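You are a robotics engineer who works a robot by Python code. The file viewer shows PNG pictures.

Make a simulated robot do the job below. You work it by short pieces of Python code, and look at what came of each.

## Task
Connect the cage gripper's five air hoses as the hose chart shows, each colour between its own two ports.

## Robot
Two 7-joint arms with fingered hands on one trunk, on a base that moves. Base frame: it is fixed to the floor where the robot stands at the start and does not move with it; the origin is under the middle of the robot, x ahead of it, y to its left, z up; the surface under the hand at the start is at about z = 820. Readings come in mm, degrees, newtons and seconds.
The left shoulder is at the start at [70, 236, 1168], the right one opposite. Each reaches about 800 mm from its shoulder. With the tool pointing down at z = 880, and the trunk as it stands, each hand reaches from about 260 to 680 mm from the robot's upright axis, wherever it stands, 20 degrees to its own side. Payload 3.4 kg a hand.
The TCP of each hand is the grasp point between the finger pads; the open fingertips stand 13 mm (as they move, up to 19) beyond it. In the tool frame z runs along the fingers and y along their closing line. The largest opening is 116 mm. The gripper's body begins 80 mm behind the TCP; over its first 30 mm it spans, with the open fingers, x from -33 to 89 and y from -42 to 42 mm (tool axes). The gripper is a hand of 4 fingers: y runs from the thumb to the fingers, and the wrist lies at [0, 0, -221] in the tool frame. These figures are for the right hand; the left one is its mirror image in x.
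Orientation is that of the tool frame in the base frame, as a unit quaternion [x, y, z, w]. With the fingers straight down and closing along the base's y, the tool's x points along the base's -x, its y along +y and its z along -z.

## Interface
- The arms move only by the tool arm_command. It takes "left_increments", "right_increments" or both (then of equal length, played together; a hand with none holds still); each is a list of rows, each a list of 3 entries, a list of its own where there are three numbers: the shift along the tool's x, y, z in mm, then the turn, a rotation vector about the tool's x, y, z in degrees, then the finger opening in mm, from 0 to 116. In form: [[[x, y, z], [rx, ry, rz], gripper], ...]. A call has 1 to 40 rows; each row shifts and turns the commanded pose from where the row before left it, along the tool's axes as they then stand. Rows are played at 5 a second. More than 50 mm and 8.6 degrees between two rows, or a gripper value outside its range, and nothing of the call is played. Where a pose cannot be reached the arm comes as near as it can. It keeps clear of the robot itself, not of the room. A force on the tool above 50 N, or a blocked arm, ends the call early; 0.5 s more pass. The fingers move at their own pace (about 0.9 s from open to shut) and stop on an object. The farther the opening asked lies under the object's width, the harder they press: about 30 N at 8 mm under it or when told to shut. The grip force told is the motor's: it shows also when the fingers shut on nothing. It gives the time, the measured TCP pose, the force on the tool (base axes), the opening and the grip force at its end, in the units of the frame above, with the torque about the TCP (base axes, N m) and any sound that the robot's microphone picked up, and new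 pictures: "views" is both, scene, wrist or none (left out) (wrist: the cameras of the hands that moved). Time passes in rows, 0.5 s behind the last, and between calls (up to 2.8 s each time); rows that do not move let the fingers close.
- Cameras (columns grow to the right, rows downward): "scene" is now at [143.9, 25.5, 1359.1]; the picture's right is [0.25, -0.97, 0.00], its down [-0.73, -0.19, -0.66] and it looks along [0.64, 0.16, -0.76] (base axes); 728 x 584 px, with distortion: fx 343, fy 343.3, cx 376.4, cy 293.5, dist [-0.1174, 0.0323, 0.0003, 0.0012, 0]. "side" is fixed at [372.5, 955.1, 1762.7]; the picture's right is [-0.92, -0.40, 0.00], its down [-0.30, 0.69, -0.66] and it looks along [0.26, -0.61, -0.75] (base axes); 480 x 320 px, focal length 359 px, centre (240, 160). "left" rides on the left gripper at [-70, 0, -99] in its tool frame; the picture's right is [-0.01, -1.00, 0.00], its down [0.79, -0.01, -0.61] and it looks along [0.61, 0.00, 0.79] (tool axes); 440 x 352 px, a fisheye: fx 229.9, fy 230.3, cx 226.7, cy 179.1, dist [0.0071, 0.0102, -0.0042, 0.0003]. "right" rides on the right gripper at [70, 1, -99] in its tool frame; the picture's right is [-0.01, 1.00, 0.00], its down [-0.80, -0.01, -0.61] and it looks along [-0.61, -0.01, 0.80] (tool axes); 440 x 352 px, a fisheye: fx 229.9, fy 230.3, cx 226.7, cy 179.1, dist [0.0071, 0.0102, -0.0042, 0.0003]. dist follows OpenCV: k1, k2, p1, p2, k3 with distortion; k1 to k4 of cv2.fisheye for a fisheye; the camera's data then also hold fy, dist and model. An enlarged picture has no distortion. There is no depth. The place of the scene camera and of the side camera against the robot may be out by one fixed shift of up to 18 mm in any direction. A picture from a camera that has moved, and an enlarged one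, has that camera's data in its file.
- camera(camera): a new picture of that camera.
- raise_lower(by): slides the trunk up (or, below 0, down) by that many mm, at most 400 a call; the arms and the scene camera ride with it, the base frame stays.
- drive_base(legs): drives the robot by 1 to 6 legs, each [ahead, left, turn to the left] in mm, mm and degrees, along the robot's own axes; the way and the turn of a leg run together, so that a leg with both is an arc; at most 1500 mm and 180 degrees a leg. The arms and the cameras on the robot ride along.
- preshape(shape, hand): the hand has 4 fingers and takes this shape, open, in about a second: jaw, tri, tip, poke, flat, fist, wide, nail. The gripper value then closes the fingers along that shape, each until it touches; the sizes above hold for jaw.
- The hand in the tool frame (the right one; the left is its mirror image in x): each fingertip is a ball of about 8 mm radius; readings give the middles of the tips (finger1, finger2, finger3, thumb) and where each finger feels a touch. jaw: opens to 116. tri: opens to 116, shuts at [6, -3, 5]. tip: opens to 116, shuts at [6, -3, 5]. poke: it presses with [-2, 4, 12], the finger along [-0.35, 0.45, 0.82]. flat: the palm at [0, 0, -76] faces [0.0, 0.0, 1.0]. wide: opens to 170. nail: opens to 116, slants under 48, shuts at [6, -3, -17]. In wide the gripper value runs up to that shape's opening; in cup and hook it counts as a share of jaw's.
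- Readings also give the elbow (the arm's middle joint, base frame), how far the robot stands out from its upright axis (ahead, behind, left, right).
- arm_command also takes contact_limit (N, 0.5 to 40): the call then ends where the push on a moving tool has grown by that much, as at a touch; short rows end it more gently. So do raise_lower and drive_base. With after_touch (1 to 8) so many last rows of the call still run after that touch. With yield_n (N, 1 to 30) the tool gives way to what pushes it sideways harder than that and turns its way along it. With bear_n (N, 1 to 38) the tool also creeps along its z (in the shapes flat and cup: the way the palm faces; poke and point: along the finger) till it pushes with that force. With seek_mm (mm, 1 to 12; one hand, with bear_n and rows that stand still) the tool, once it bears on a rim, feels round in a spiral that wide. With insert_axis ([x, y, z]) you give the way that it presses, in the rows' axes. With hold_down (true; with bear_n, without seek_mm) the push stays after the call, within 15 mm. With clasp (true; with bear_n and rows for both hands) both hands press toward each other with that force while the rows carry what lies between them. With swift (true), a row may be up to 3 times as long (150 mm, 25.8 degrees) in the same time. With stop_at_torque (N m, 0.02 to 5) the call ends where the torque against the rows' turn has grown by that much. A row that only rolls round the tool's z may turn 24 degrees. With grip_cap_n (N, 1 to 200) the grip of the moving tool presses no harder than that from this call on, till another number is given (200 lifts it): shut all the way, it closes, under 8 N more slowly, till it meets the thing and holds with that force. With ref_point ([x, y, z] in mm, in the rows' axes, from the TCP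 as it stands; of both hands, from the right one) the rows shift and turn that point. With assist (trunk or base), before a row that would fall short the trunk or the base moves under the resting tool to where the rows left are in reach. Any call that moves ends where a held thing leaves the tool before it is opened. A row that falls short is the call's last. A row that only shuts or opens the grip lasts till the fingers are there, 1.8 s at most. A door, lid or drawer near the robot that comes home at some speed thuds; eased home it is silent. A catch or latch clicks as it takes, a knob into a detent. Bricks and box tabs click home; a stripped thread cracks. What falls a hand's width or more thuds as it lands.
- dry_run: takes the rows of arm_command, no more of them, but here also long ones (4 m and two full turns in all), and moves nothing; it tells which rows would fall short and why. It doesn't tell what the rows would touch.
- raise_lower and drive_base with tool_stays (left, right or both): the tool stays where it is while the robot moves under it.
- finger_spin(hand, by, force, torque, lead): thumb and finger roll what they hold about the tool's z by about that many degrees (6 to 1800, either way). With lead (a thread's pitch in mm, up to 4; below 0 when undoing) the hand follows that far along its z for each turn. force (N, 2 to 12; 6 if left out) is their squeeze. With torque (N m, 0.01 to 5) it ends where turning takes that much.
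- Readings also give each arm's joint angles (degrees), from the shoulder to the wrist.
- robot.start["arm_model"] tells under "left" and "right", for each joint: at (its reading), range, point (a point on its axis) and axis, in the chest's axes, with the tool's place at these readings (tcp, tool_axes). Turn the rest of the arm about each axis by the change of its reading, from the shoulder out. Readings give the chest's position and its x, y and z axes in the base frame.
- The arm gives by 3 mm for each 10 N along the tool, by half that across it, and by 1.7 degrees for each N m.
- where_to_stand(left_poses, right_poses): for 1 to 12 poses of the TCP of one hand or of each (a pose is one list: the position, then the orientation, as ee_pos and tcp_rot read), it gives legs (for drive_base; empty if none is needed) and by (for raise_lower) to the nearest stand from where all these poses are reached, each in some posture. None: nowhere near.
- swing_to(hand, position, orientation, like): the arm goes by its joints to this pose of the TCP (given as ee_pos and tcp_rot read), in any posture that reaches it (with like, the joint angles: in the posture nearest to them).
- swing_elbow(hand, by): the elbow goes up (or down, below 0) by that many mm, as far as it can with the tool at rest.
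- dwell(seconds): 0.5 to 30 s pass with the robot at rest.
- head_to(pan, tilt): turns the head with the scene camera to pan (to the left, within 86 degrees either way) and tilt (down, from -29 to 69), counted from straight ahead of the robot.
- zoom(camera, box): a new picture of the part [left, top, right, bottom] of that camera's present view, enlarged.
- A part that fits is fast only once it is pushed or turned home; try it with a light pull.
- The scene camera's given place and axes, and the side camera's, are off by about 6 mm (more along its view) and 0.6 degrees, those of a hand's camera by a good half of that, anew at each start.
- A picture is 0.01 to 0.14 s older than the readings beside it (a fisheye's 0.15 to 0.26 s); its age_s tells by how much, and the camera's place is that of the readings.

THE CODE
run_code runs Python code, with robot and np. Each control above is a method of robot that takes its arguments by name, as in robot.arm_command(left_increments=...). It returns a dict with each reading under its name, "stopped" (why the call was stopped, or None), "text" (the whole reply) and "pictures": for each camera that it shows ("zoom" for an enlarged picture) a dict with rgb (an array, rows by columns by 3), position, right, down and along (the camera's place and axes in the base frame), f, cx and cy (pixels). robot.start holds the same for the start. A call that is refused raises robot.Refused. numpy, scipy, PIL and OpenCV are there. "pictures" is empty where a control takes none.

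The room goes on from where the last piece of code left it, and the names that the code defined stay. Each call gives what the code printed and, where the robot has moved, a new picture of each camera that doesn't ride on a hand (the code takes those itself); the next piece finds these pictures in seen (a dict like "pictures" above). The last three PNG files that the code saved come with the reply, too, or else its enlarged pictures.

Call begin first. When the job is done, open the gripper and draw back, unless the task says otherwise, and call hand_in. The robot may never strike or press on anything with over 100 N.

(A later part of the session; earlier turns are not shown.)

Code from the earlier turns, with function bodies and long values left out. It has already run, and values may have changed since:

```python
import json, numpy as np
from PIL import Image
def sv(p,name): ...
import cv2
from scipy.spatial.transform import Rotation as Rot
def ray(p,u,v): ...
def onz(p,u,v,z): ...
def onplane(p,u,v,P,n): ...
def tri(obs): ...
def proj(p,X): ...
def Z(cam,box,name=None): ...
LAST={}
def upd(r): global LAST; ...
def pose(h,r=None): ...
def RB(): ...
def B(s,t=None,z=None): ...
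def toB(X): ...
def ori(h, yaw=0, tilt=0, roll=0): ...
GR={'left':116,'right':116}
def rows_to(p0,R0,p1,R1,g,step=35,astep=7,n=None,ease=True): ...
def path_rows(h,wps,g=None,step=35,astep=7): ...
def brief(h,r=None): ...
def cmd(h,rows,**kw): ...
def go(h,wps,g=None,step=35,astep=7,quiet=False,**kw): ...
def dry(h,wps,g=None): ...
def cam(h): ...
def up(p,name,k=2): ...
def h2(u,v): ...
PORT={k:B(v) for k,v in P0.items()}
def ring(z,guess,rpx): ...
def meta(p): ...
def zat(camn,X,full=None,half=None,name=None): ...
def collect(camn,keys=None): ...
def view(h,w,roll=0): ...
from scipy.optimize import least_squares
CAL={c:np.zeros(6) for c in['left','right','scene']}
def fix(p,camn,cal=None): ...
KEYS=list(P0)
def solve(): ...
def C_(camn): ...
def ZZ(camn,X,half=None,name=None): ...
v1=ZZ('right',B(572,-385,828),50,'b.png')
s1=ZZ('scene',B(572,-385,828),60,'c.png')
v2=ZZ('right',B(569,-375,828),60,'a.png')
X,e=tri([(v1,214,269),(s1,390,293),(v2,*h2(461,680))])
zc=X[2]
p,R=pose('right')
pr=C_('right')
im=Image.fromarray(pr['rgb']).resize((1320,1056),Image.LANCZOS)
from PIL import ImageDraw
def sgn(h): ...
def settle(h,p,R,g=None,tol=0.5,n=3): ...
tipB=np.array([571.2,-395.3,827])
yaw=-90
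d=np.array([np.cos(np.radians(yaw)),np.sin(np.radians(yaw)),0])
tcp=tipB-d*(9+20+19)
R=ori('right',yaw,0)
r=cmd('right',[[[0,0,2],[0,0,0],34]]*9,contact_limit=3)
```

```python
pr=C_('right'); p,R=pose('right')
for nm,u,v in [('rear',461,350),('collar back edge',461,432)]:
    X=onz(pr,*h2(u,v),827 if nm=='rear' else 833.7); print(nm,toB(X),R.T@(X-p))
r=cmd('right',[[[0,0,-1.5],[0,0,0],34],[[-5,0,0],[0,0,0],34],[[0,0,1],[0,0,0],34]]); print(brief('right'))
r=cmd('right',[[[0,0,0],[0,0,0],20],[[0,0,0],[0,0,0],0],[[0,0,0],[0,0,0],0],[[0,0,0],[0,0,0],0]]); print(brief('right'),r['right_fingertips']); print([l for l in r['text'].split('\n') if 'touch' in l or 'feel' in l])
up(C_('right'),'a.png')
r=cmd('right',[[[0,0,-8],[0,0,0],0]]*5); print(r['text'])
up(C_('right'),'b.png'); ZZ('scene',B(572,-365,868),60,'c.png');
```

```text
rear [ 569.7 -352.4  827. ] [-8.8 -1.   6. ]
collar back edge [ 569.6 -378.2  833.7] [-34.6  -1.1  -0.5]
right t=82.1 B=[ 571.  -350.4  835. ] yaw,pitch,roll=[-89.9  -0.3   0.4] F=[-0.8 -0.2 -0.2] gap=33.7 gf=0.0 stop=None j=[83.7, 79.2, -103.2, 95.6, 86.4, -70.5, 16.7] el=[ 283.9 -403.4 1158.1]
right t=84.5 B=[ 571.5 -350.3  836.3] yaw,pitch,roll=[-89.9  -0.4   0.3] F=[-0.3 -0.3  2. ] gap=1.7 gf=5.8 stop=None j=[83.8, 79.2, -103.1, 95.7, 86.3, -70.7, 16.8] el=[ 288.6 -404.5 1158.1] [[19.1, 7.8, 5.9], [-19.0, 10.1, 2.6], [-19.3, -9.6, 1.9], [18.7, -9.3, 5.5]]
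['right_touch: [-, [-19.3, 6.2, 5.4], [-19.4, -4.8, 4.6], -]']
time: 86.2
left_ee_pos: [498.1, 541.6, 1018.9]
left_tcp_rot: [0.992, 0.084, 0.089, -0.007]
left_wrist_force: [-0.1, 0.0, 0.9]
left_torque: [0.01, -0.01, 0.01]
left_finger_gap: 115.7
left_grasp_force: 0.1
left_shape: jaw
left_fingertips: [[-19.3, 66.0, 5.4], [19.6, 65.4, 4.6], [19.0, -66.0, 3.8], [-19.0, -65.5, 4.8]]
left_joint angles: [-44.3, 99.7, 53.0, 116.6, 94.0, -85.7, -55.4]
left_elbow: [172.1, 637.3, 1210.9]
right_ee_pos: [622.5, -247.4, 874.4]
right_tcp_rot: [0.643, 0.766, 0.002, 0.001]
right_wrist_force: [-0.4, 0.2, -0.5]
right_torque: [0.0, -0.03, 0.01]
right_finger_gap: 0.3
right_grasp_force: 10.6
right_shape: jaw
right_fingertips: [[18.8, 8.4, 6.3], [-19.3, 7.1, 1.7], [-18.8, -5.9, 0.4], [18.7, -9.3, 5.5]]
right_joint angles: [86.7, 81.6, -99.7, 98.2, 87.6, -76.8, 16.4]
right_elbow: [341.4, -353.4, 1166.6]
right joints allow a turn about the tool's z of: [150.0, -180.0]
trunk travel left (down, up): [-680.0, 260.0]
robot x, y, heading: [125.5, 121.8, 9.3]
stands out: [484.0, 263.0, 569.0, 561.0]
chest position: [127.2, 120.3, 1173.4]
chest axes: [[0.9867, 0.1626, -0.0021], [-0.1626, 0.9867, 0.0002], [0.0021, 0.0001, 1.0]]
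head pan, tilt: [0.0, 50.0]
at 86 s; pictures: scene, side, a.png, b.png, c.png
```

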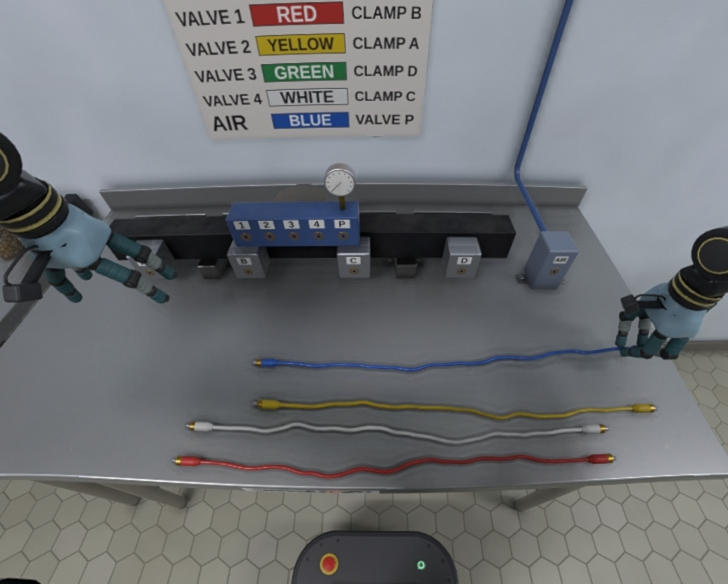

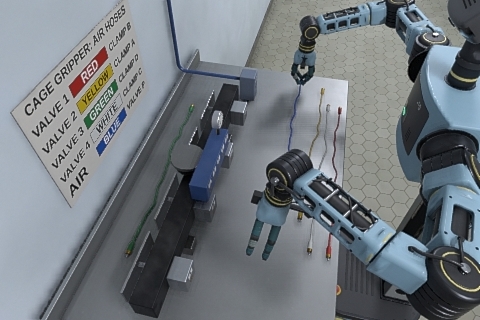

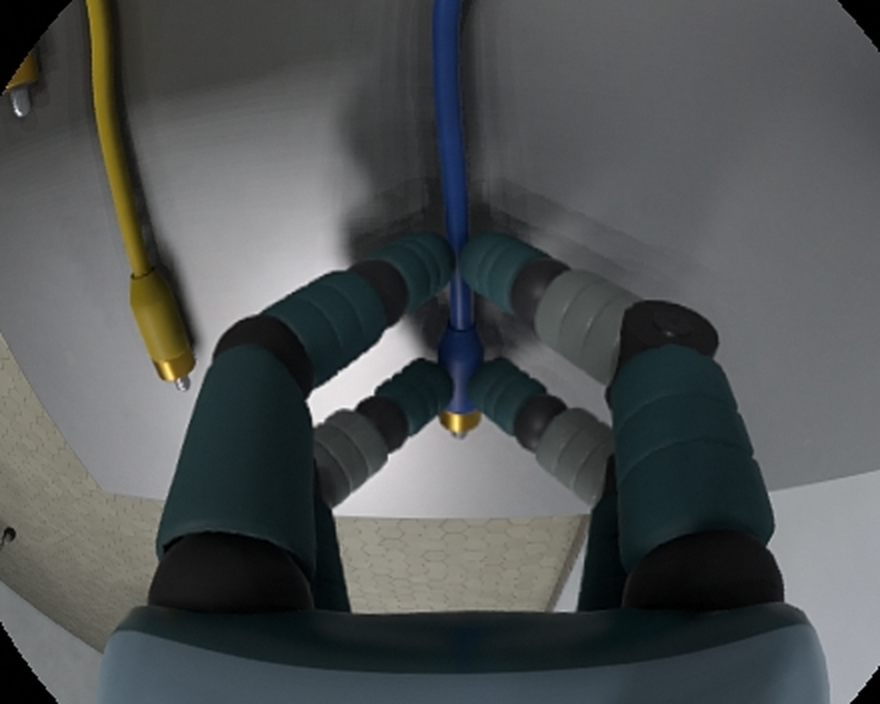

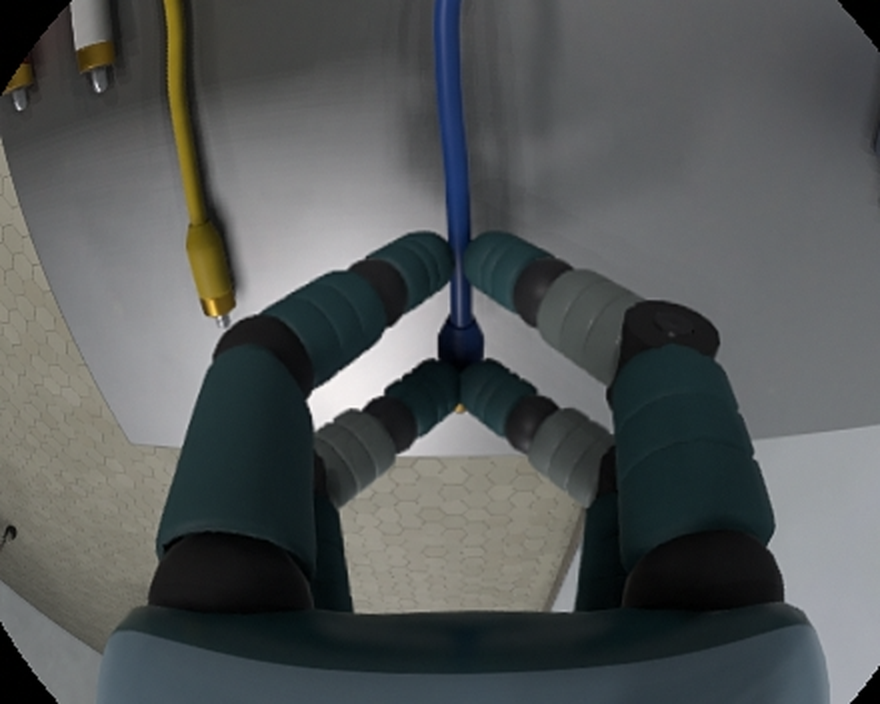

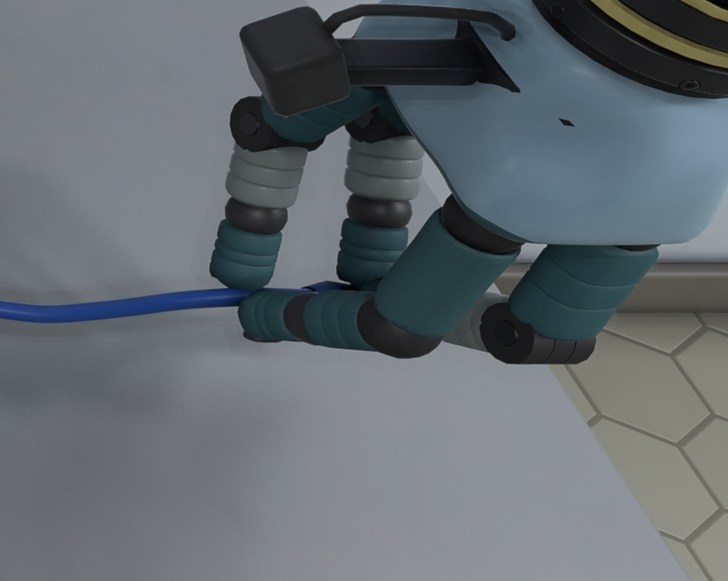

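```python
r=cmd('right',[[[0,0,8],[0,0,0],0]]*4+[[[0,0,2],[0,0,0],0]]*2,contact_limit=3); print(brief('right'))
r=cmd('right',[[[0,0,0],[0,0,0],30],[[0,0,0],[0,0,0],30],[[0,0,-15],[0,0,0],30],[[0,0,-25],[0,0,0],30]]); print(brief('right'))
r=upd(robot.preshape(shape='nail',hand='right')); print(r['right_fingertips'],r['right_finger_gap'])
for g in [48,36,24,14,6,0]:
    r=cmd('right',[[[0,0,0],[0,0,0],g]]*2); print(g,r['right_fingertips'],r['right_finger_gap'],r['right_grasp_force'])
    if g==24: up(C_('right'),'a.png')
    if g==14: up(C_('right'),'b.png')
print(brief('right'))
ZZ('side',pose('right')[0],40,'c.png') if False else sv(Z('side',[265,30,345,100]),'c.png')
```

```text
right t=88.9 B=[ 571.1 -350.   840.1] yaw,pitch,roll=[-89.9  -0.    0.3] F=[0.  0.6 1.8] gap=0.3 gf=4.7 stop=stopped in row 6 (right hand): the force on the tool changed by as much as was asked; the commanded pose now lies on the row's line, as far along as the tool got j=[82.8, 79.7, -101.1, 96.1, 86.5, -71.7, 16.6] el=[ 283.9 -403.5 1157.9]
right t=90.9 B=[ 571.6 -350.5  880.1] yaw,pitch,roll=[-89.9   0.1   0.2] F=[-0.1 -0.2  1. ] gap=29.9 gf=0.0 stop=None j=[85.8, 81.8, -97.5, 98.6, 87.6, -78.1, 16.5] el=[ 273.3 -410.  1166.4]
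[[18.7, 64.4, 4.6], [-19.0, 64.4, 5.3], [-18.8, -64.9, 5.8], [18.2, -65.5, 4.6]] 115.6
48 [[18.9, 28.4, -13.5], [-20.1, 28.2, -13.6], [-19.3, -28.3, -12.6], [18.6, -27.1, -14.6]] 48.0 0.0
36 [[19.2, 25.1, -17.0], [-18.9, 25.4, -16.2], [-19.8, -25.0, -17.2], [19.9, -25.6, -16.4]] 34.9 0.0
24 [[18.6, 19.7, -17.3], [-19.0, 19.7, -16.8], [-18.5, -20.0, -17.3], [19.6, -20.1, -16.9]] 23.2 0.1
14 [[19.3, 13.6, -18.0], [-19.3, 13.9, -18.1], [-19.3, -14.1, -17.5], [19.2, -14.7, -18.0]] 13.8 0.0
6 [[18.8, 11.1, -18.0], [-18.4, 10.3, -17.1], [-18.9, -11.5, -17.7], [18.7, -10.9, -17.2]] 6.4 0.0
0 [[19.3, 5.0, -19.0], [-18.5, 4.7, -19.6], [-19.0, -4.8, -18.8], [18.4, -5.8, -18.6]] 0.0 30.0
right t=99.2 B=[ 571.5 -350.7  880.3] yaw,pitch,roll=[-89.9   0.1   0.2] F=[ 0.1 -0.1  0.3] gap=0.0 gf=30.0 stop=None j=[85.8, 81.8, -97.5, 98.5, 87.6, -78.1, 16.5] el=[ 273.3 -410.  1166.4]
at 99 s; pictures: scene, side, a.png, b.png, c.png
```

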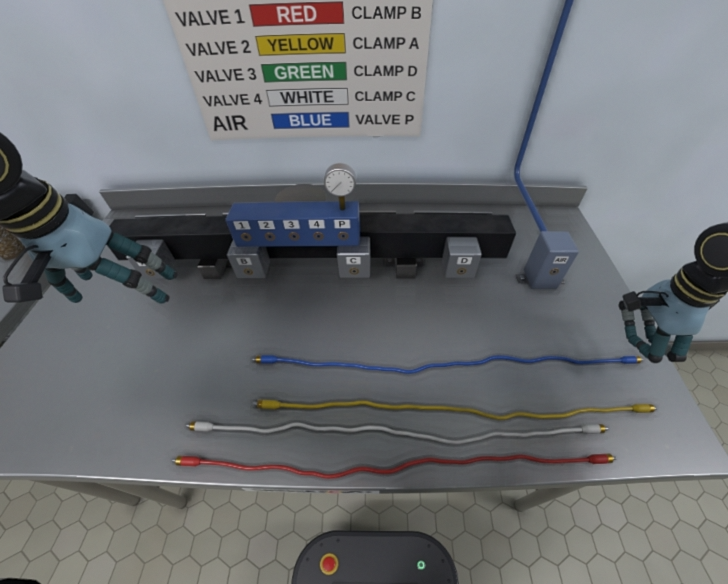

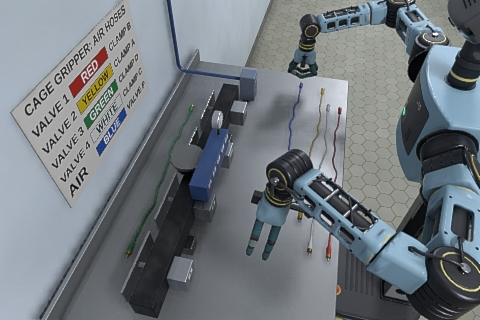

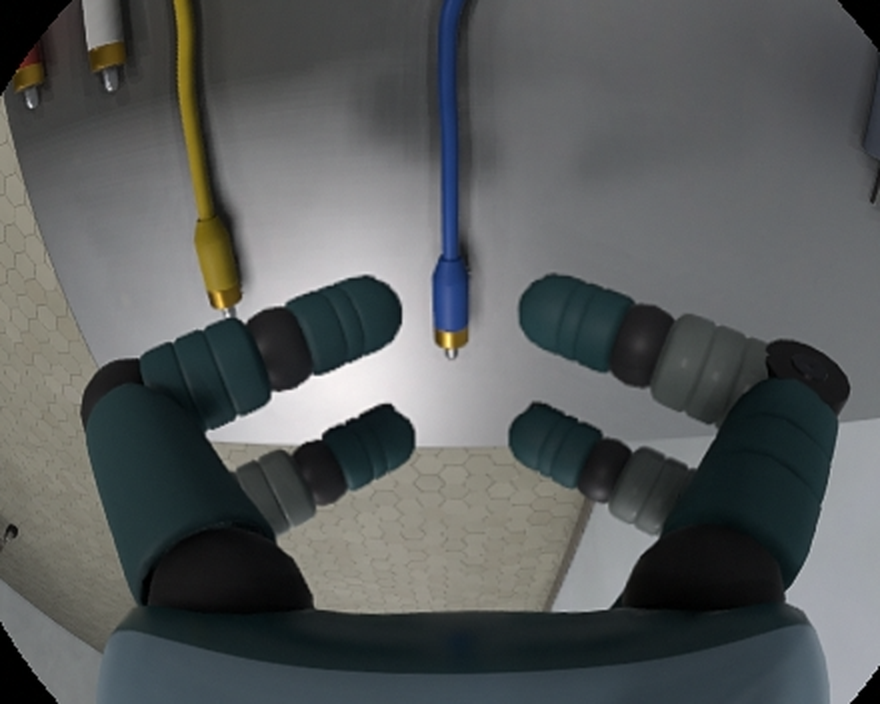

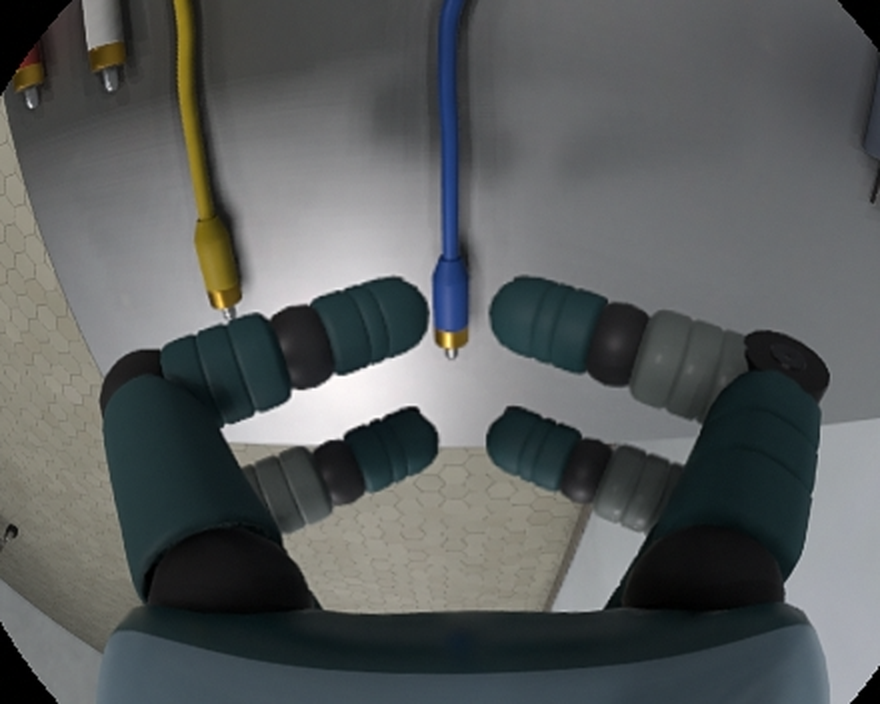

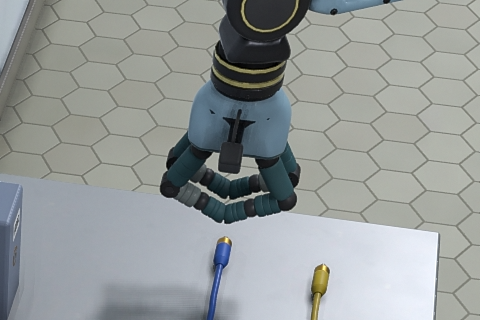

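```python
from scipy.ndimage import map_coordinates, gaussian_filter
def pin_proj(p,X):
    X=np.atleast_2d(X)-p['position']; z=X@p['along']
    return np.stack([X@p['right']/z*p['f']+p['cx'],X@p['down']/z*p['f']+p['cy']],1)
def plug_contour(p,O,a):
    c=p['position']-O; cax=c@a; cp=c-cax*a; D=np.linalg.norm(cp); e1=cp/D; e2=np.cross(a,e1)
    P=[];T=[]
    def rad(x): return 2.5 if x>0 else (6.75 if x>-28 else 6.75-(-28-x)*3/8)
    xs=list(np.arange(-34.5,-28.5,1.5))+list(np.arange(-26.5,-0.9,1.5))
    hid=(6.75*(-cax)/D if cax<0 else 0)
    xs+=[x for x in np.arange(1.5,7.1,1.1) if x>hid+0.5]
    for x in xs:
        r=rad(x); k=3/8 if x<-28 else 0
        cs=np.clip((r+k*(cax-x))/D,-.95,.95)
        for s in(1,-1):
            u=e1*cs+s*e2*np.sqrt(1-cs*cs); P.append(O+a*x+u*r); T.append(a+k*u)
    for x in(0,-8):
        for th in np.radians(np.arange(-66,67,11)):
            u=e1*np.cos(th)+e2*np.sin(th); P.append(O+a*x+6.75*u); T.append(np.cross(a,u))
    return np.array(P),np.array(T)
def fit_plug(views,O,a,mode='table',prior=None,iters=(3.0,2.0,1.2,0.8,0.6),name=None,verbose=True):
    O=np.array(O,float); a=np.array(a,float)/np.linalg.norm(a); O0=O.copy(); a0=a.copy()
    ims=[gaussian_filter(v['rgb'].astype(float),(0.9,0.9,0)) for v in views]
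    for w in iters:
        data=[]
        for v,im in zip(views,ims):
            P,T=plug_contour(v,O,a); u=pin_proj(v,P); tt=pin_proj(v,P+0.1*T)-u; tt/=np.linalg.norm(tt,axis=1)[:,None]; n=np.stack([-tt[:,1],tt[:,0]],1)
            ppm=v['f']/((O-v['position'])@v['along']); L=max(3,w*ppm); ss=np.arange(-L,L+.01,0.25)
            for i in range(len(P)):
                q=u[i]+ss[:,None]*n[i]
                if q.min()<1 or q[:,0].max()>im.shape[1]-2 or q[:,1].max()>im.shape[0]-2: continue
                col=np.stack([map_coordinates(im[...,k],[q[:,1],q[:,0]],order=1) for k in range(3)],1)
                s_=col.sum(1)+30
                teal=(col[:,1]>1.3*col[:,0]+3)&(col[:,2]>1.3*col[:,0]+3)&(abs(col[:,2]-col[:,1])<0.16*col[:,1]+2)
                if teal.mean()>0.2: continue
                ft=np.c_[col/s_[:,None]*3,0.45*np.log(s_)]
                g=np.linalg.norm(np.gradient(ft,axis=0),axis=1)*np.exp(-0.5*(ss/(L*.9))**2); j=g.argmax()
                if g[j]<0.006 or j in(0,len(ss)-1): continue
                d_=P[i]-O; data.append((v,d_,n[i],q[j],ppm))
        b1=np.cross([0,0,1.],a); b1/=np.linalg.norm(b1); b2=np.cross(a,b1)
        def upd_(x):
            return O+x[:3],Rot.from_rotvec(np.radians(x[3]*b2+x[4]*b1))
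        Dd=np.array([d[1] for d in data]); Nn=np.array([d[2] for d in data]); Q=np.array([d[3] for d in data]); ppms=np.array([d[4] for d in data]); vi=np.array([[id(v) for v in views].index(id(d[0])) for d in data])
        def res(x):
            O1,Rr=upd_(x); X=O1+Rr.apply(Dd); r=np.zeros(len(X))
            for k,v in enumerate(views):
                m=vi==k
                if m.any(): r[m]=((pin_proj(v,X[m])-Q[m])*Nn[m]).sum(1)/ppms[m]/0.15
            a1=Rr.apply(a)
            if mode=='table': ex=[(O1[2]-O0[2])/0.02,(a1[2]-a0[2])/0.001]
            else: ex=list(prior(O1,a1)) if prior else list((O1-O0)/4)+list((a1-a0)/0.2)
            return np.r_[r,ex]
        nd=len(data)
        def loss(z):
            rho=np.empty((3,len(z))); t=1+z; rho[0]=np.log(t); rho[1]=1/t; rho[2]=-1/t**2
            rho[0,nd:]=z[nd:]; rho[1,nd:]=1; rho[2,nd:]=0; return rho
        s=least_squares(res,np.zeros(5),loss=loss,f_scale=max(1,w*1.5))
        O,Rr=upd_(s.x); a=Rr.apply(a)
    r=res(s.x)[:nd]*0.15
    if verbose: print('  fit n',nd,'inliers',int((abs(r)<0.3).sum()),'per view',[int(((abs(r)<0.3)&(vi==k)).sum()) for k in range(len(views))])
    if name: overlay(views,O,a,name)
    return O,a
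def overlay(views,O,a,name,extra=(),half=34):
    tiles=[]
    for v in views:
        c=pin_proj(v,O-12*a)[0]; ppm=v['f']/((O-v['position'])@v['along']); hw=half*ppm; k=560/(2*hw)
        M=np.array([[k,0,280-k*c[0]],[0,k,280-k*c[1]]])
        t=cv2.warpAffine(v['rgb'],M,(560,560),flags=cv2.INTER_CUBIC)
        t=np.ascontiguousarray((255*(t/255.)**0.75).astype(np.uint8))
        P,_=plug_contour(v,O,a)
        for q in pin_proj(v,np.vstack([P,O+9*a]))*k+M[:,2]: cv2.circle(t,(int(round(q[0])),int(round(q[1]))),1,(255,0,255),-1)
        for X in extra:
            q=pin_proj(v,X)[0]*k+M[:,2]; cv2.drawMarker(t,(int(round(q[0])),int(round(q[1]))),(0,255,0),cv2.MARKER_CROSS,10,1)
        tiles.append(t)
    Image.fromarray(np.hstack(tiles)).save(name)
def yawof(a): b=toB(a); return np.degrees(np.arctan2(b[1],b[0]))
def dirB(yaw): return B(np.cos(np.radians(yaw)),np.sin(np.radians(yaw)),0)
ZP=826.8
r=upd(robot.preshape(shape='jaw',hand='right'))
cmd('right',[[[0,0,0],[0,0,0],34]]*2)
v=ZZ('right',B(571,-375,ZP),45)
O,a=fit_plug([v],B(570,-386,ZP),dirB(-90),name='a.png'); print(toB(O),yawof(a))
```

```text
fit n 74 inliers 74 per view [74]
[ 568.5 -386.4  826.8] -90.16227961559782
at 102 s; pictures: scene, side, a.png
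```

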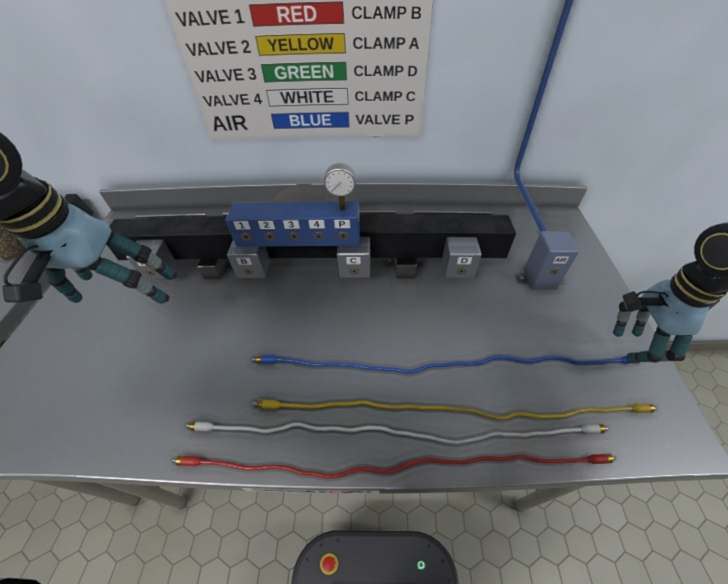

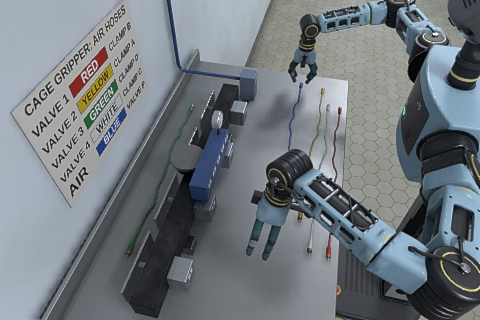

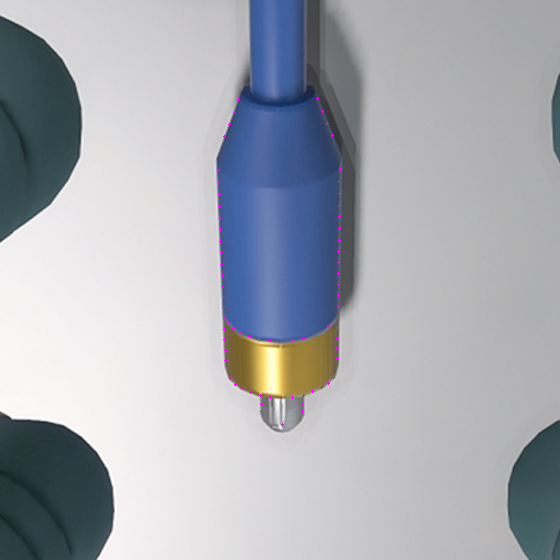

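```python
ZERO=lambda g:[[0,0,0],[0,0,0],g]
def touchinfo(h,r=None):
    r=r or LAST
    return f"tips {r[h+'_fingertips']} touch {r.get(h+'_touch')}"
def toolrel(h,O,a):
    p,R=pose(h); return R.T@(O-p),R.T@a
def nudge(h,dW,g=None,Rt=None,**kw):
    p,R=pose(h); g=GR[h] if g is None else g
    rv=[0,0,0] if Rt is None else list(map(float,np.degrees(Rot.from_matrix(R.T@Rt).as_rotvec())))
    return cmd(h,[[list(map(float,R.T@np.array(dW))),rv,g],ZERO(g)],**kw)
h='right'
Rg=ori(h,yawof(a),0); tcp=O-a*(19+19); tcp[2]=837
go(h,[(tcp+[0,0,15],Rg)],g=26); settle(h,tcp,Rg,tol=0.8)
O,a=fit_plug([ZZ(h,O-12*a,45)],O,a); print(toolrel(h,O,a),brief(h))
r=cmd(h,[ZERO(26)]*6,bear_n=4); print(brief(h),touchinfo(h))
print(toolrel(h,O,a))
r=cmd(h,[ZERO(0)]*5,bear_n=4,grip_cap_n=8); print(brief(h),touchinfo(h))
up(C_(h),'a.png')
```

```text
right t=102.9 B=[ 569.  -348.8  852.4] yaw,pitch,roll=[-90.1   0.1   0.2] F=[ 0.6 -0.8 -0.7] gap=25.3 gf=0.1 stop=None j=[82.6, 80.8, -98.9, 97.6, 86.6, -73.9, 16.9] el=[ 278.9 -408.2 1158. ]
  fit n 70 inliers 69 per view [69]
(array([-39.6,   0.7,   9.1]), array([-1.,  0., -0.])) right t=105.1 B=[ 567.8 -347.5  836. ] yaw,pitch,roll=[-90.5   0.2   0. ] F=[-0.   0.9 -0.1] gap=26.5 gf=0.0 stop=None j=[80.6, 79.8, -99.5, 96.6, 86.1, -71.6, 17.5] el=[ 282.9 -402.8 1155. ]
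right t=106.5 B=[ 566.7 -347.5  834.7] yaw,pitch,roll=[-90.5   0.2   0. ] F=[ 0.1 -0.2  1.7] gap=27.0 gf=0.0 stop=None j=[80.2, 79.5, -99.5, 96.2, 86.1, -71.0, 17.4] el=[ 282.8 -407.6 1156.7] tips [[18.7, 20.8, 4.4], [-18.8, 20.8, 4.1], [-19.1, -20.3, 5.0], [19.2, -20.7, 4.7]] touch [[16.2, 22.1, 13.6], [-19.2, 23.0, 14.6], None, [18.1, -23.2, 14.8]]
(array([-39.5,   1.8,   7.8]), array([-1.,  0., -0.]))
right t=108.2 B=[ 565.3 -346.9  834.4] yaw,pitch,roll=[-90.5   0.2  -0.1] F=[-0.8  0.   5. ] gap=0.1 gf=7.1 stop=None j=[80.2, 79.6, -99.4, 96.2, 86.3, -71.3, 17.3] el=[ 281.3 -405.9 1158.6] tips [[19.9, 14.1, 5.5], [-18.6, 15.9, 4.5], [-18.5, -14.0, 5.7], [18.1, -4.6, 6.2]] touch [None, None, None, [17.6, -4.4, 14.7]]
at 108 s; pictures: scene, side, a.png
```

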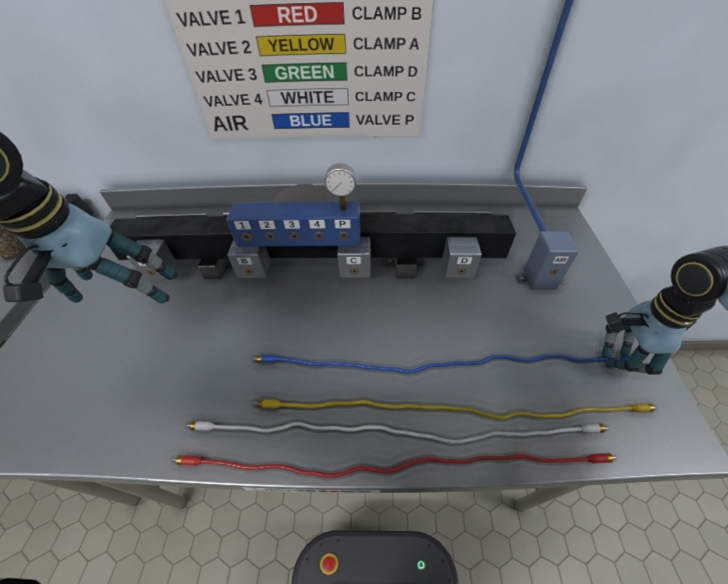

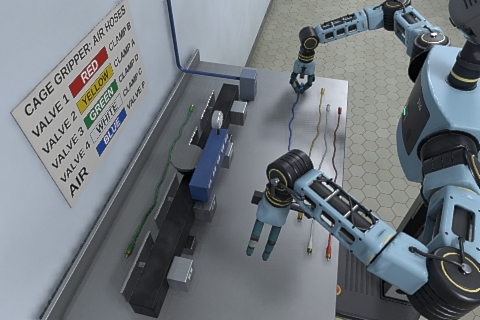

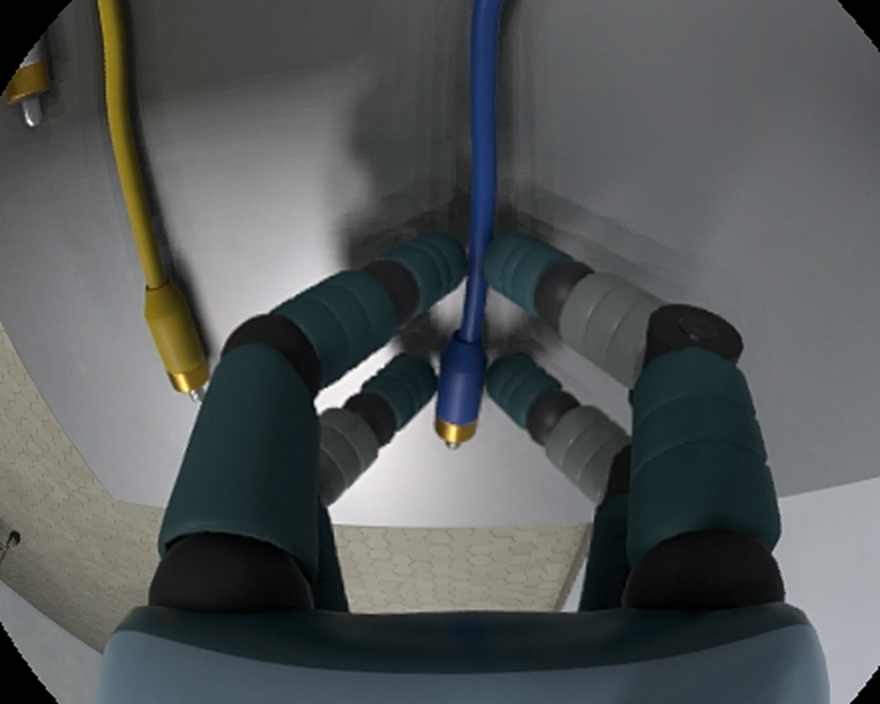

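```python
for cap in [8,14,20]:
    r=cmd(h,[ZERO(0)]*4,grip_cap_n=cap); print(cap,brief(h)[:135]); print('   ',touchinfo(h))
up(C_(h),'a.png')
```

```text
8 right t=109.4 B=[ 566.  -346.5  834.9] yaw,pitch,roll=[-90.5   0.2   0.1] F=[-0.6 -0.1  5.3] gap=0.7 gf=7.4 stop=None j=[80.2, 79.6, -9
    tips [[19.3, 12.1, 4.7], [-20.3, 12.2, 3.6], [-18.7, -11.5, 4.2], [17.9, -5.1, 5.2]] touch [None, [-17.7, 7.4, 5.9], [-18.7, -6.9, 6.3], [18.0, -6.7, 15.8]]
14 right t=110.3 B=[ 565.9 -346.5  834.8] yaw,pitch,roll=[-90.6  -0.1  -0.1] F=[-0.6  0.3  5.1] gap=0.7 gf=13.9 stop=None j=[80.2, 79.6, -
    tips [[19.3, 12.1, 4.7], [-20.3, 12.2, 3.6], [-19.2, -11.2, 4.1], [17.9, -5.1, 5.2]] touch [None, [-18.2, 7.6, 5.8], [-19.2, -6.8, 5.7], [18.8, -5.6, 14.2]]
20 right t=111.2 B=[ 565.8 -346.5  834.7] yaw,pitch,roll=[-90.6  -0.1  -0.1] F=[-0.8  0.1  4.9] gap=0.9 gf=20.3 stop=None j=[80.2, 79.6, -
    tips [[18.7, 11.4, 5.0], [-20.3, 12.2, 3.6], [-19.2, -11.2, 4.1], [17.9, -5.1, 5.2]] touch [None, [-18.6, 7.3, 4.7], [-19.4, -5.7, 5.4], [19.4, -5.7, 13.7]]
at 111 s; pictures: scene, side, a.png
```

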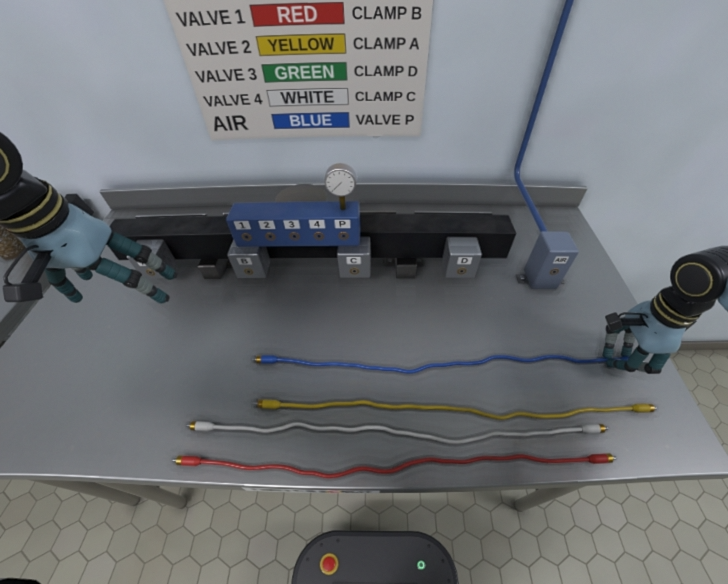

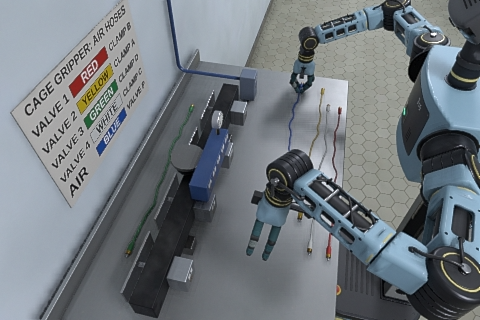

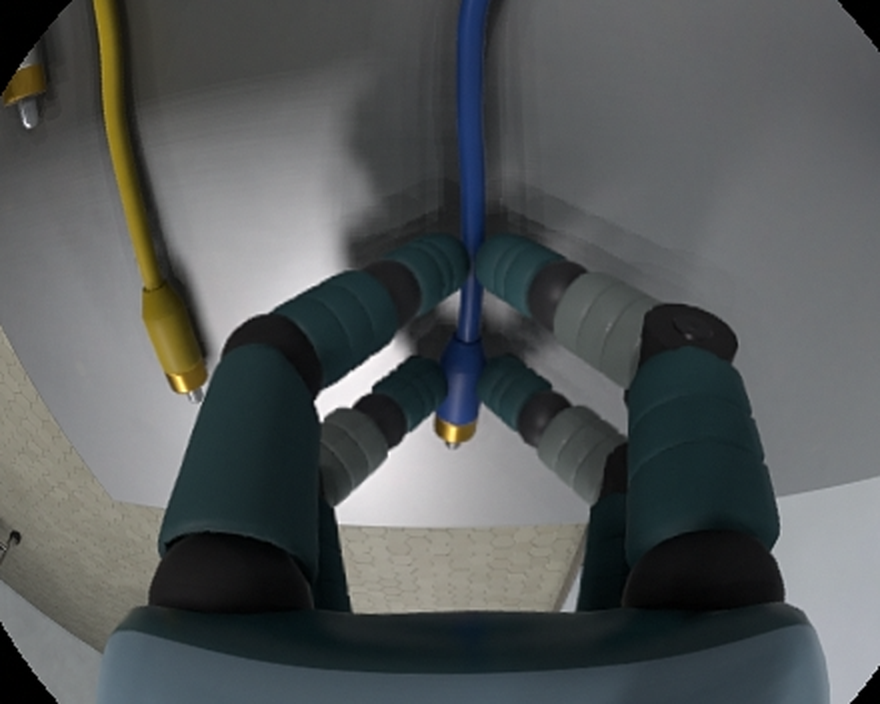

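```python
r=cmd(h,[[[0,0,-3],[0,0,0],0]]*3+[[[0,0,-8],[0,0,0],0]]*2); print(brief(h)[:135]); print('   ',touchinfo(h))
for i in range(3):
    r=upd(robot.dwell(seconds=2)); print(r[h+'_grasp_force'],touchinfo(h))
up(C_(h),'a.png'); sv(Z('side',[265,45,345,105]),'c.png')
```

```text
right t=112.7 B=[ 567.8 -347.1  856.8] yaw,pitch,roll=[-90.5   0.1   0.1] F=[-0.5 -0.4  0.1] gap=0.8 gf=20.3 stop=None j=[82.0, 81.0, -
    tips [[18.7, 11.4, 5.0], [-20.3, 12.2, 3.6], [-19.2, -11.2, 4.1], [17.9, -5.1, 5.2]] touch [None, [-18.0, 7.2, 4.5], [-19.2, -5.2, 6.4], None]
20.1 tips [[18.7, 11.4, 5.0], [-20.3, 12.2, 3.6], [-19.2, -11.2, 4.1], [17.9, -5.1, 5.2]] touch [None, [-17.7, 6.4, 4.7], [-18.6, -6.1, 6.7], None]
20.2 tips [[18.7, 11.4, 5.0], [-20.3, 12.2, 3.6], [-19.2, -11.2, 4.1], [17.9, -5.1, 5.2]] touch [None, [-17.6, 7.1, 5.2], [-19.8, -6.4, 5.8], None]
20.5 tips [[18.7, 11.4, 5.0], [-20.3, 12.2, 3.6], [-19.2, -11.2, 4.1], [17.9, -5.1, 5.2]] touch [None, [-17.7, 6.2, 4.7], [-18.7, -5.6, 5.8], None]
at 119 s; pictures: scene, side, a.png, c.png
```

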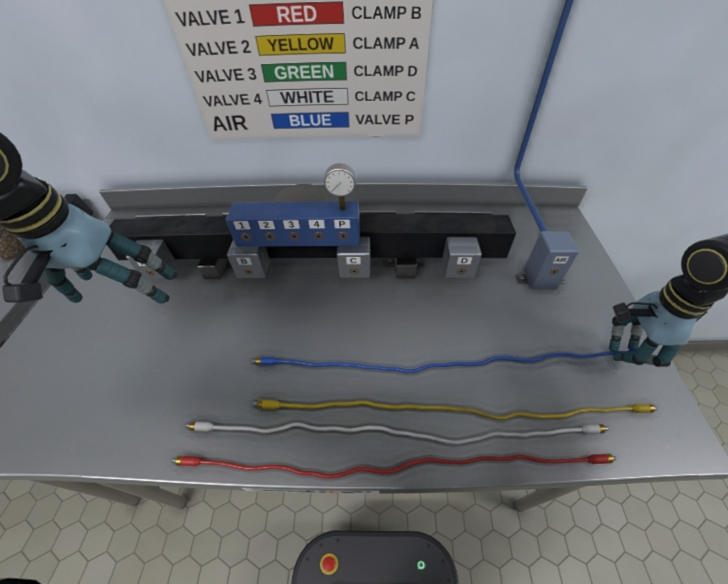

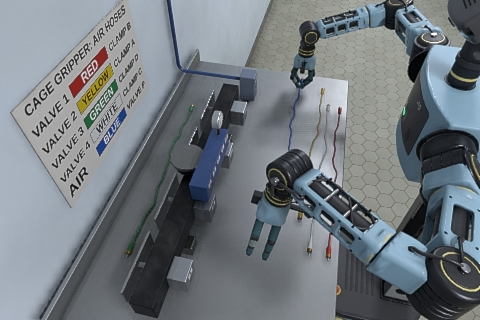

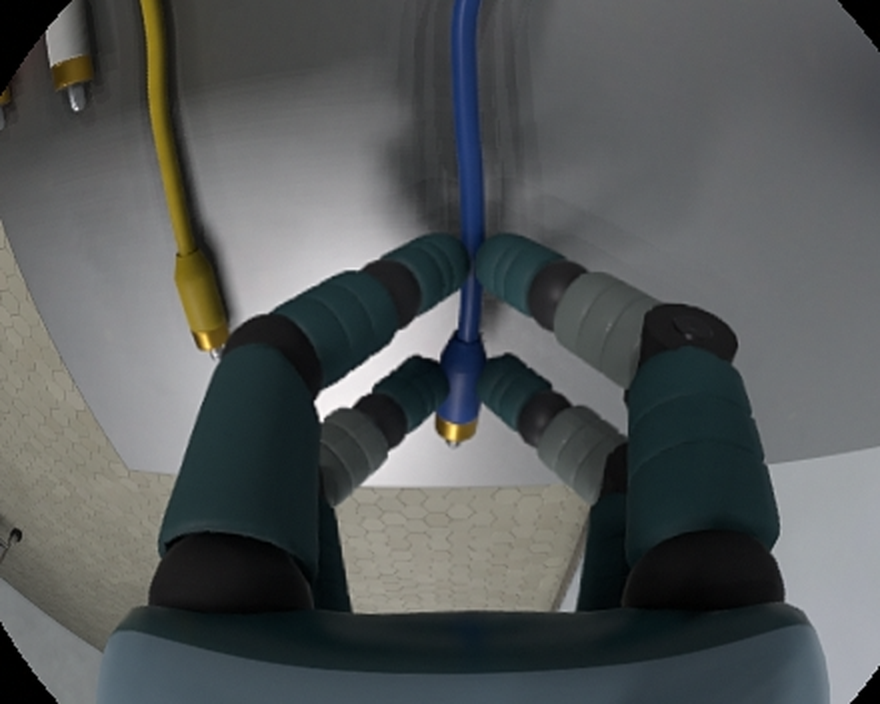

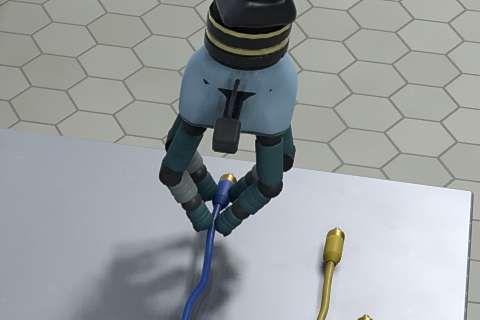

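```python
go(h,[(B(580,-330,890),ori(h,-75)),(B(620,-280,895),ori(h,-25)),(B(660,-263,883),ori(h,0))],step=20,astep=5)
upd(robot.dwell(seconds=0.6)); print(touchinfo(h))
p,R=pose(h); O=p+R@np.array([-39.5,-1,7.9]); a=R@np.array([-1,-.1,0])
vh=ZZ(h,O-8*a,40); vs=ZZ('scene',O,60)
O,a=fit_plug([vh],O,a,mode='free',name='a.png'); print(toolrel(h,O,a))
overlay([vh,vs],O,a,'a.png',[PORT['AIR']],half=45); up(C_(h),'b.png')
```

```text
right t=123.0 B=[ 661.2 -263.1  883.8] yaw,pitch,roll=[-0.2  0.1  0.1] F=[0.2 0.1 0.5] gap=0.9 gf=20.3 stop=None j=[82.5, 58.7, -92.1, 83.0, 87.3, -81.0, -65.7] el=[ 371.2 -360.1 1156.1]
tips [[18.7, 11.4, 5.0], [-20.3, 12.2, 3.6], [-19.6, -10.2, 5.2], [19.1, -5.3, 4.9]] touch [None, [-18.2, 6.7, 5.0], [-18.3, -5.9, 5.3], None]
  fit n 48 inliers 47 per view [47]
(array([-38.5,  -1.3,  10.9]), array([-1. , -0.1,  0.1]))
at 124 s; pictures: scene, side, a.png, b.png
```

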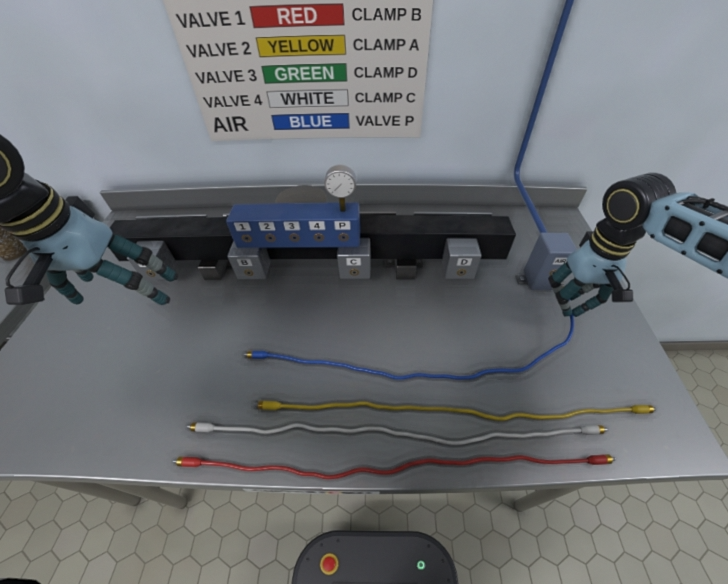

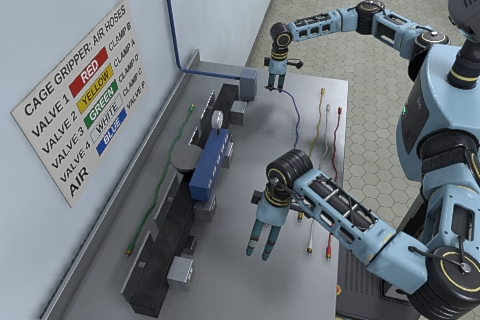

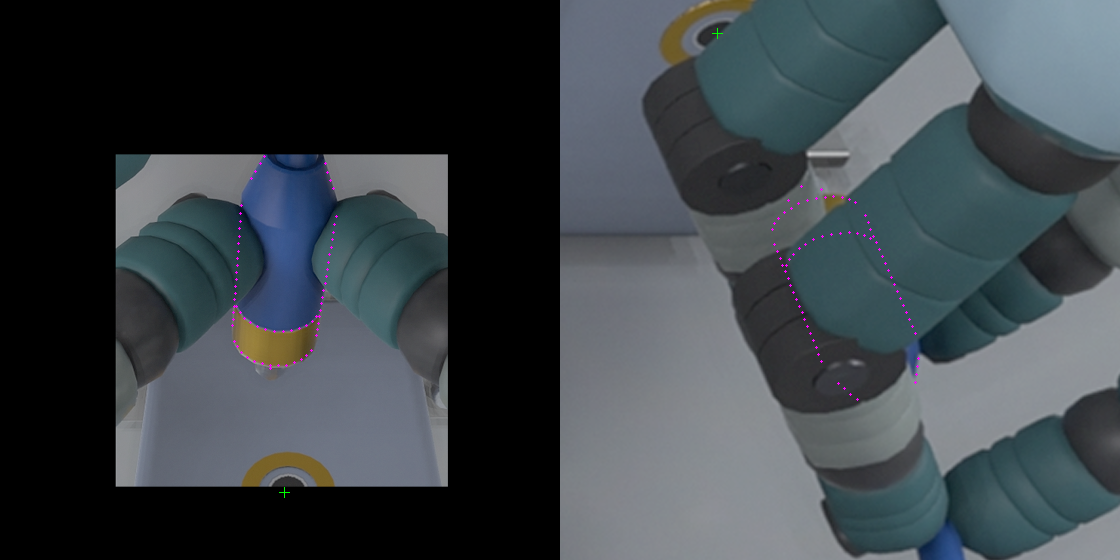

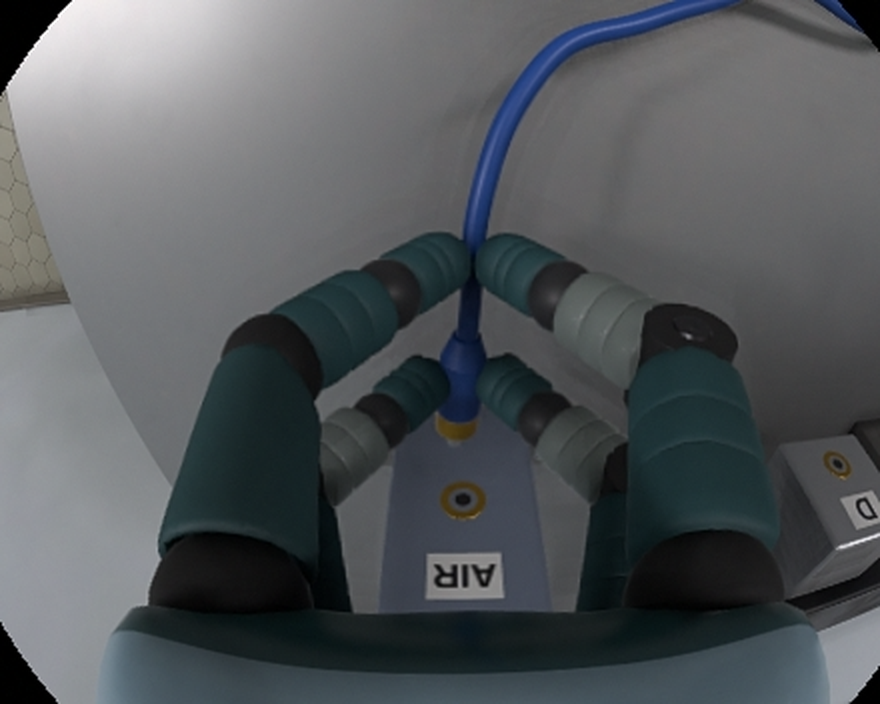

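```python
CAL['side']=np.zeros(6)
np.set_printoptions(precision=2)
print(toolrel(h,O,a))
vsd=ZZ('side',O+10*a,40); Image.fromarray(vsd['rgb']).resize((1200,800),Image.LANCZOS).save('a.png')
print(pin_proj(vsd,np.array([O,O+9*a,O-36*a,PORT['AIR']]))*2.5)
```

```text
(array([-38.52,  -1.33,  10.88]), array([-1.  , -0.08,  0.06]))
[[641.9  405.72]
 [609.22 400.61]
 [773.69 426.3 ]
 [483.95 385.65]]
at 124 s; pictures: a.png
```

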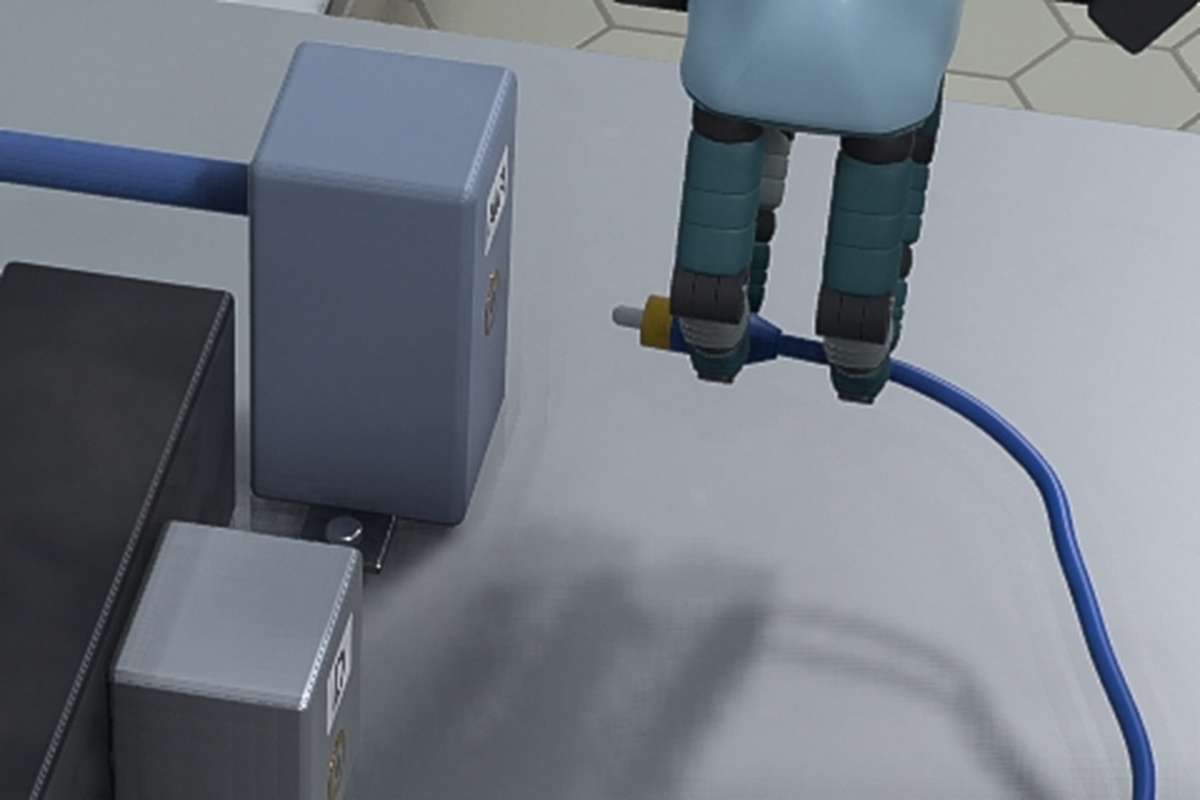

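```python
SIDEOBS=[]
CAL['side']=np.array([-1.9,23,0,0,0,0.])
tiles=[]
for k in KEYS:
    z=zat('side',PORT[k],C_('side')); zf=fix(z,'side'); g=pin_proj(zf,PORT[k])[0]
    im=z['rgb'].astype(float); sc=np.clip((im[...,0]-im[...,2])/(im[...,0]+im[...,2]+10)+0.02,0,1)
    yy,xx=np.mgrid[:im.shape[0],:im.shape[1]]
    c=g.copy()
    for it in range(3):
        w=(sc>0.05)*(abs(xx-c[0])<18)*(abs(yy-c[1])<(28 if it==0 else 22))
        if w.sum()<8: c=None;break
        ys,xs=np.nonzero(w); c=np.array([(xs.min()+xs.max())/2,(ys.min()+ys.max())/2])
    M=np.array([[4,0,120-4*g[0]],[0,4,160-4*g[1]]]); t=cv2.warpAffine(z['rgb'],M,(240,320),flags=cv2.INTER_CUBIC)
    if c is not None:
        q=c*4+M[:,2]; cv2.drawMarker(t,(int(q[0]),int(q[1])),(0,255,0),cv2.MARKER_CROSS,10,1); SIDEOBS.append((k,meta(z),c))
    print(k,g,c); tiles.append(t)
Image.fromarray(np.vstack([np.hstack(tiles[:5]),np.hstack(tiles[5:])])).save('a.png')
```

```text
A [238.67 161.22] [248.5 176. ]
B [239.46 159.58] [246.  170.5]
C [238.69 159.29] [243.  165.5]
D [240.5  158.68] [242. 162.]
AIR [238.43 161.71] [238.5 161.5]
1 [242.54 158.6 ] [249.  170.5]
2 [239.33 159.04] [245.5 170. ]
3 [240.51 160.23] [246. 170.]
4 [240.35 158.9 ] [245. 168.]
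P [239.09 160.79] [243.5 169. ]
at 124 s; pictures: a.png
```

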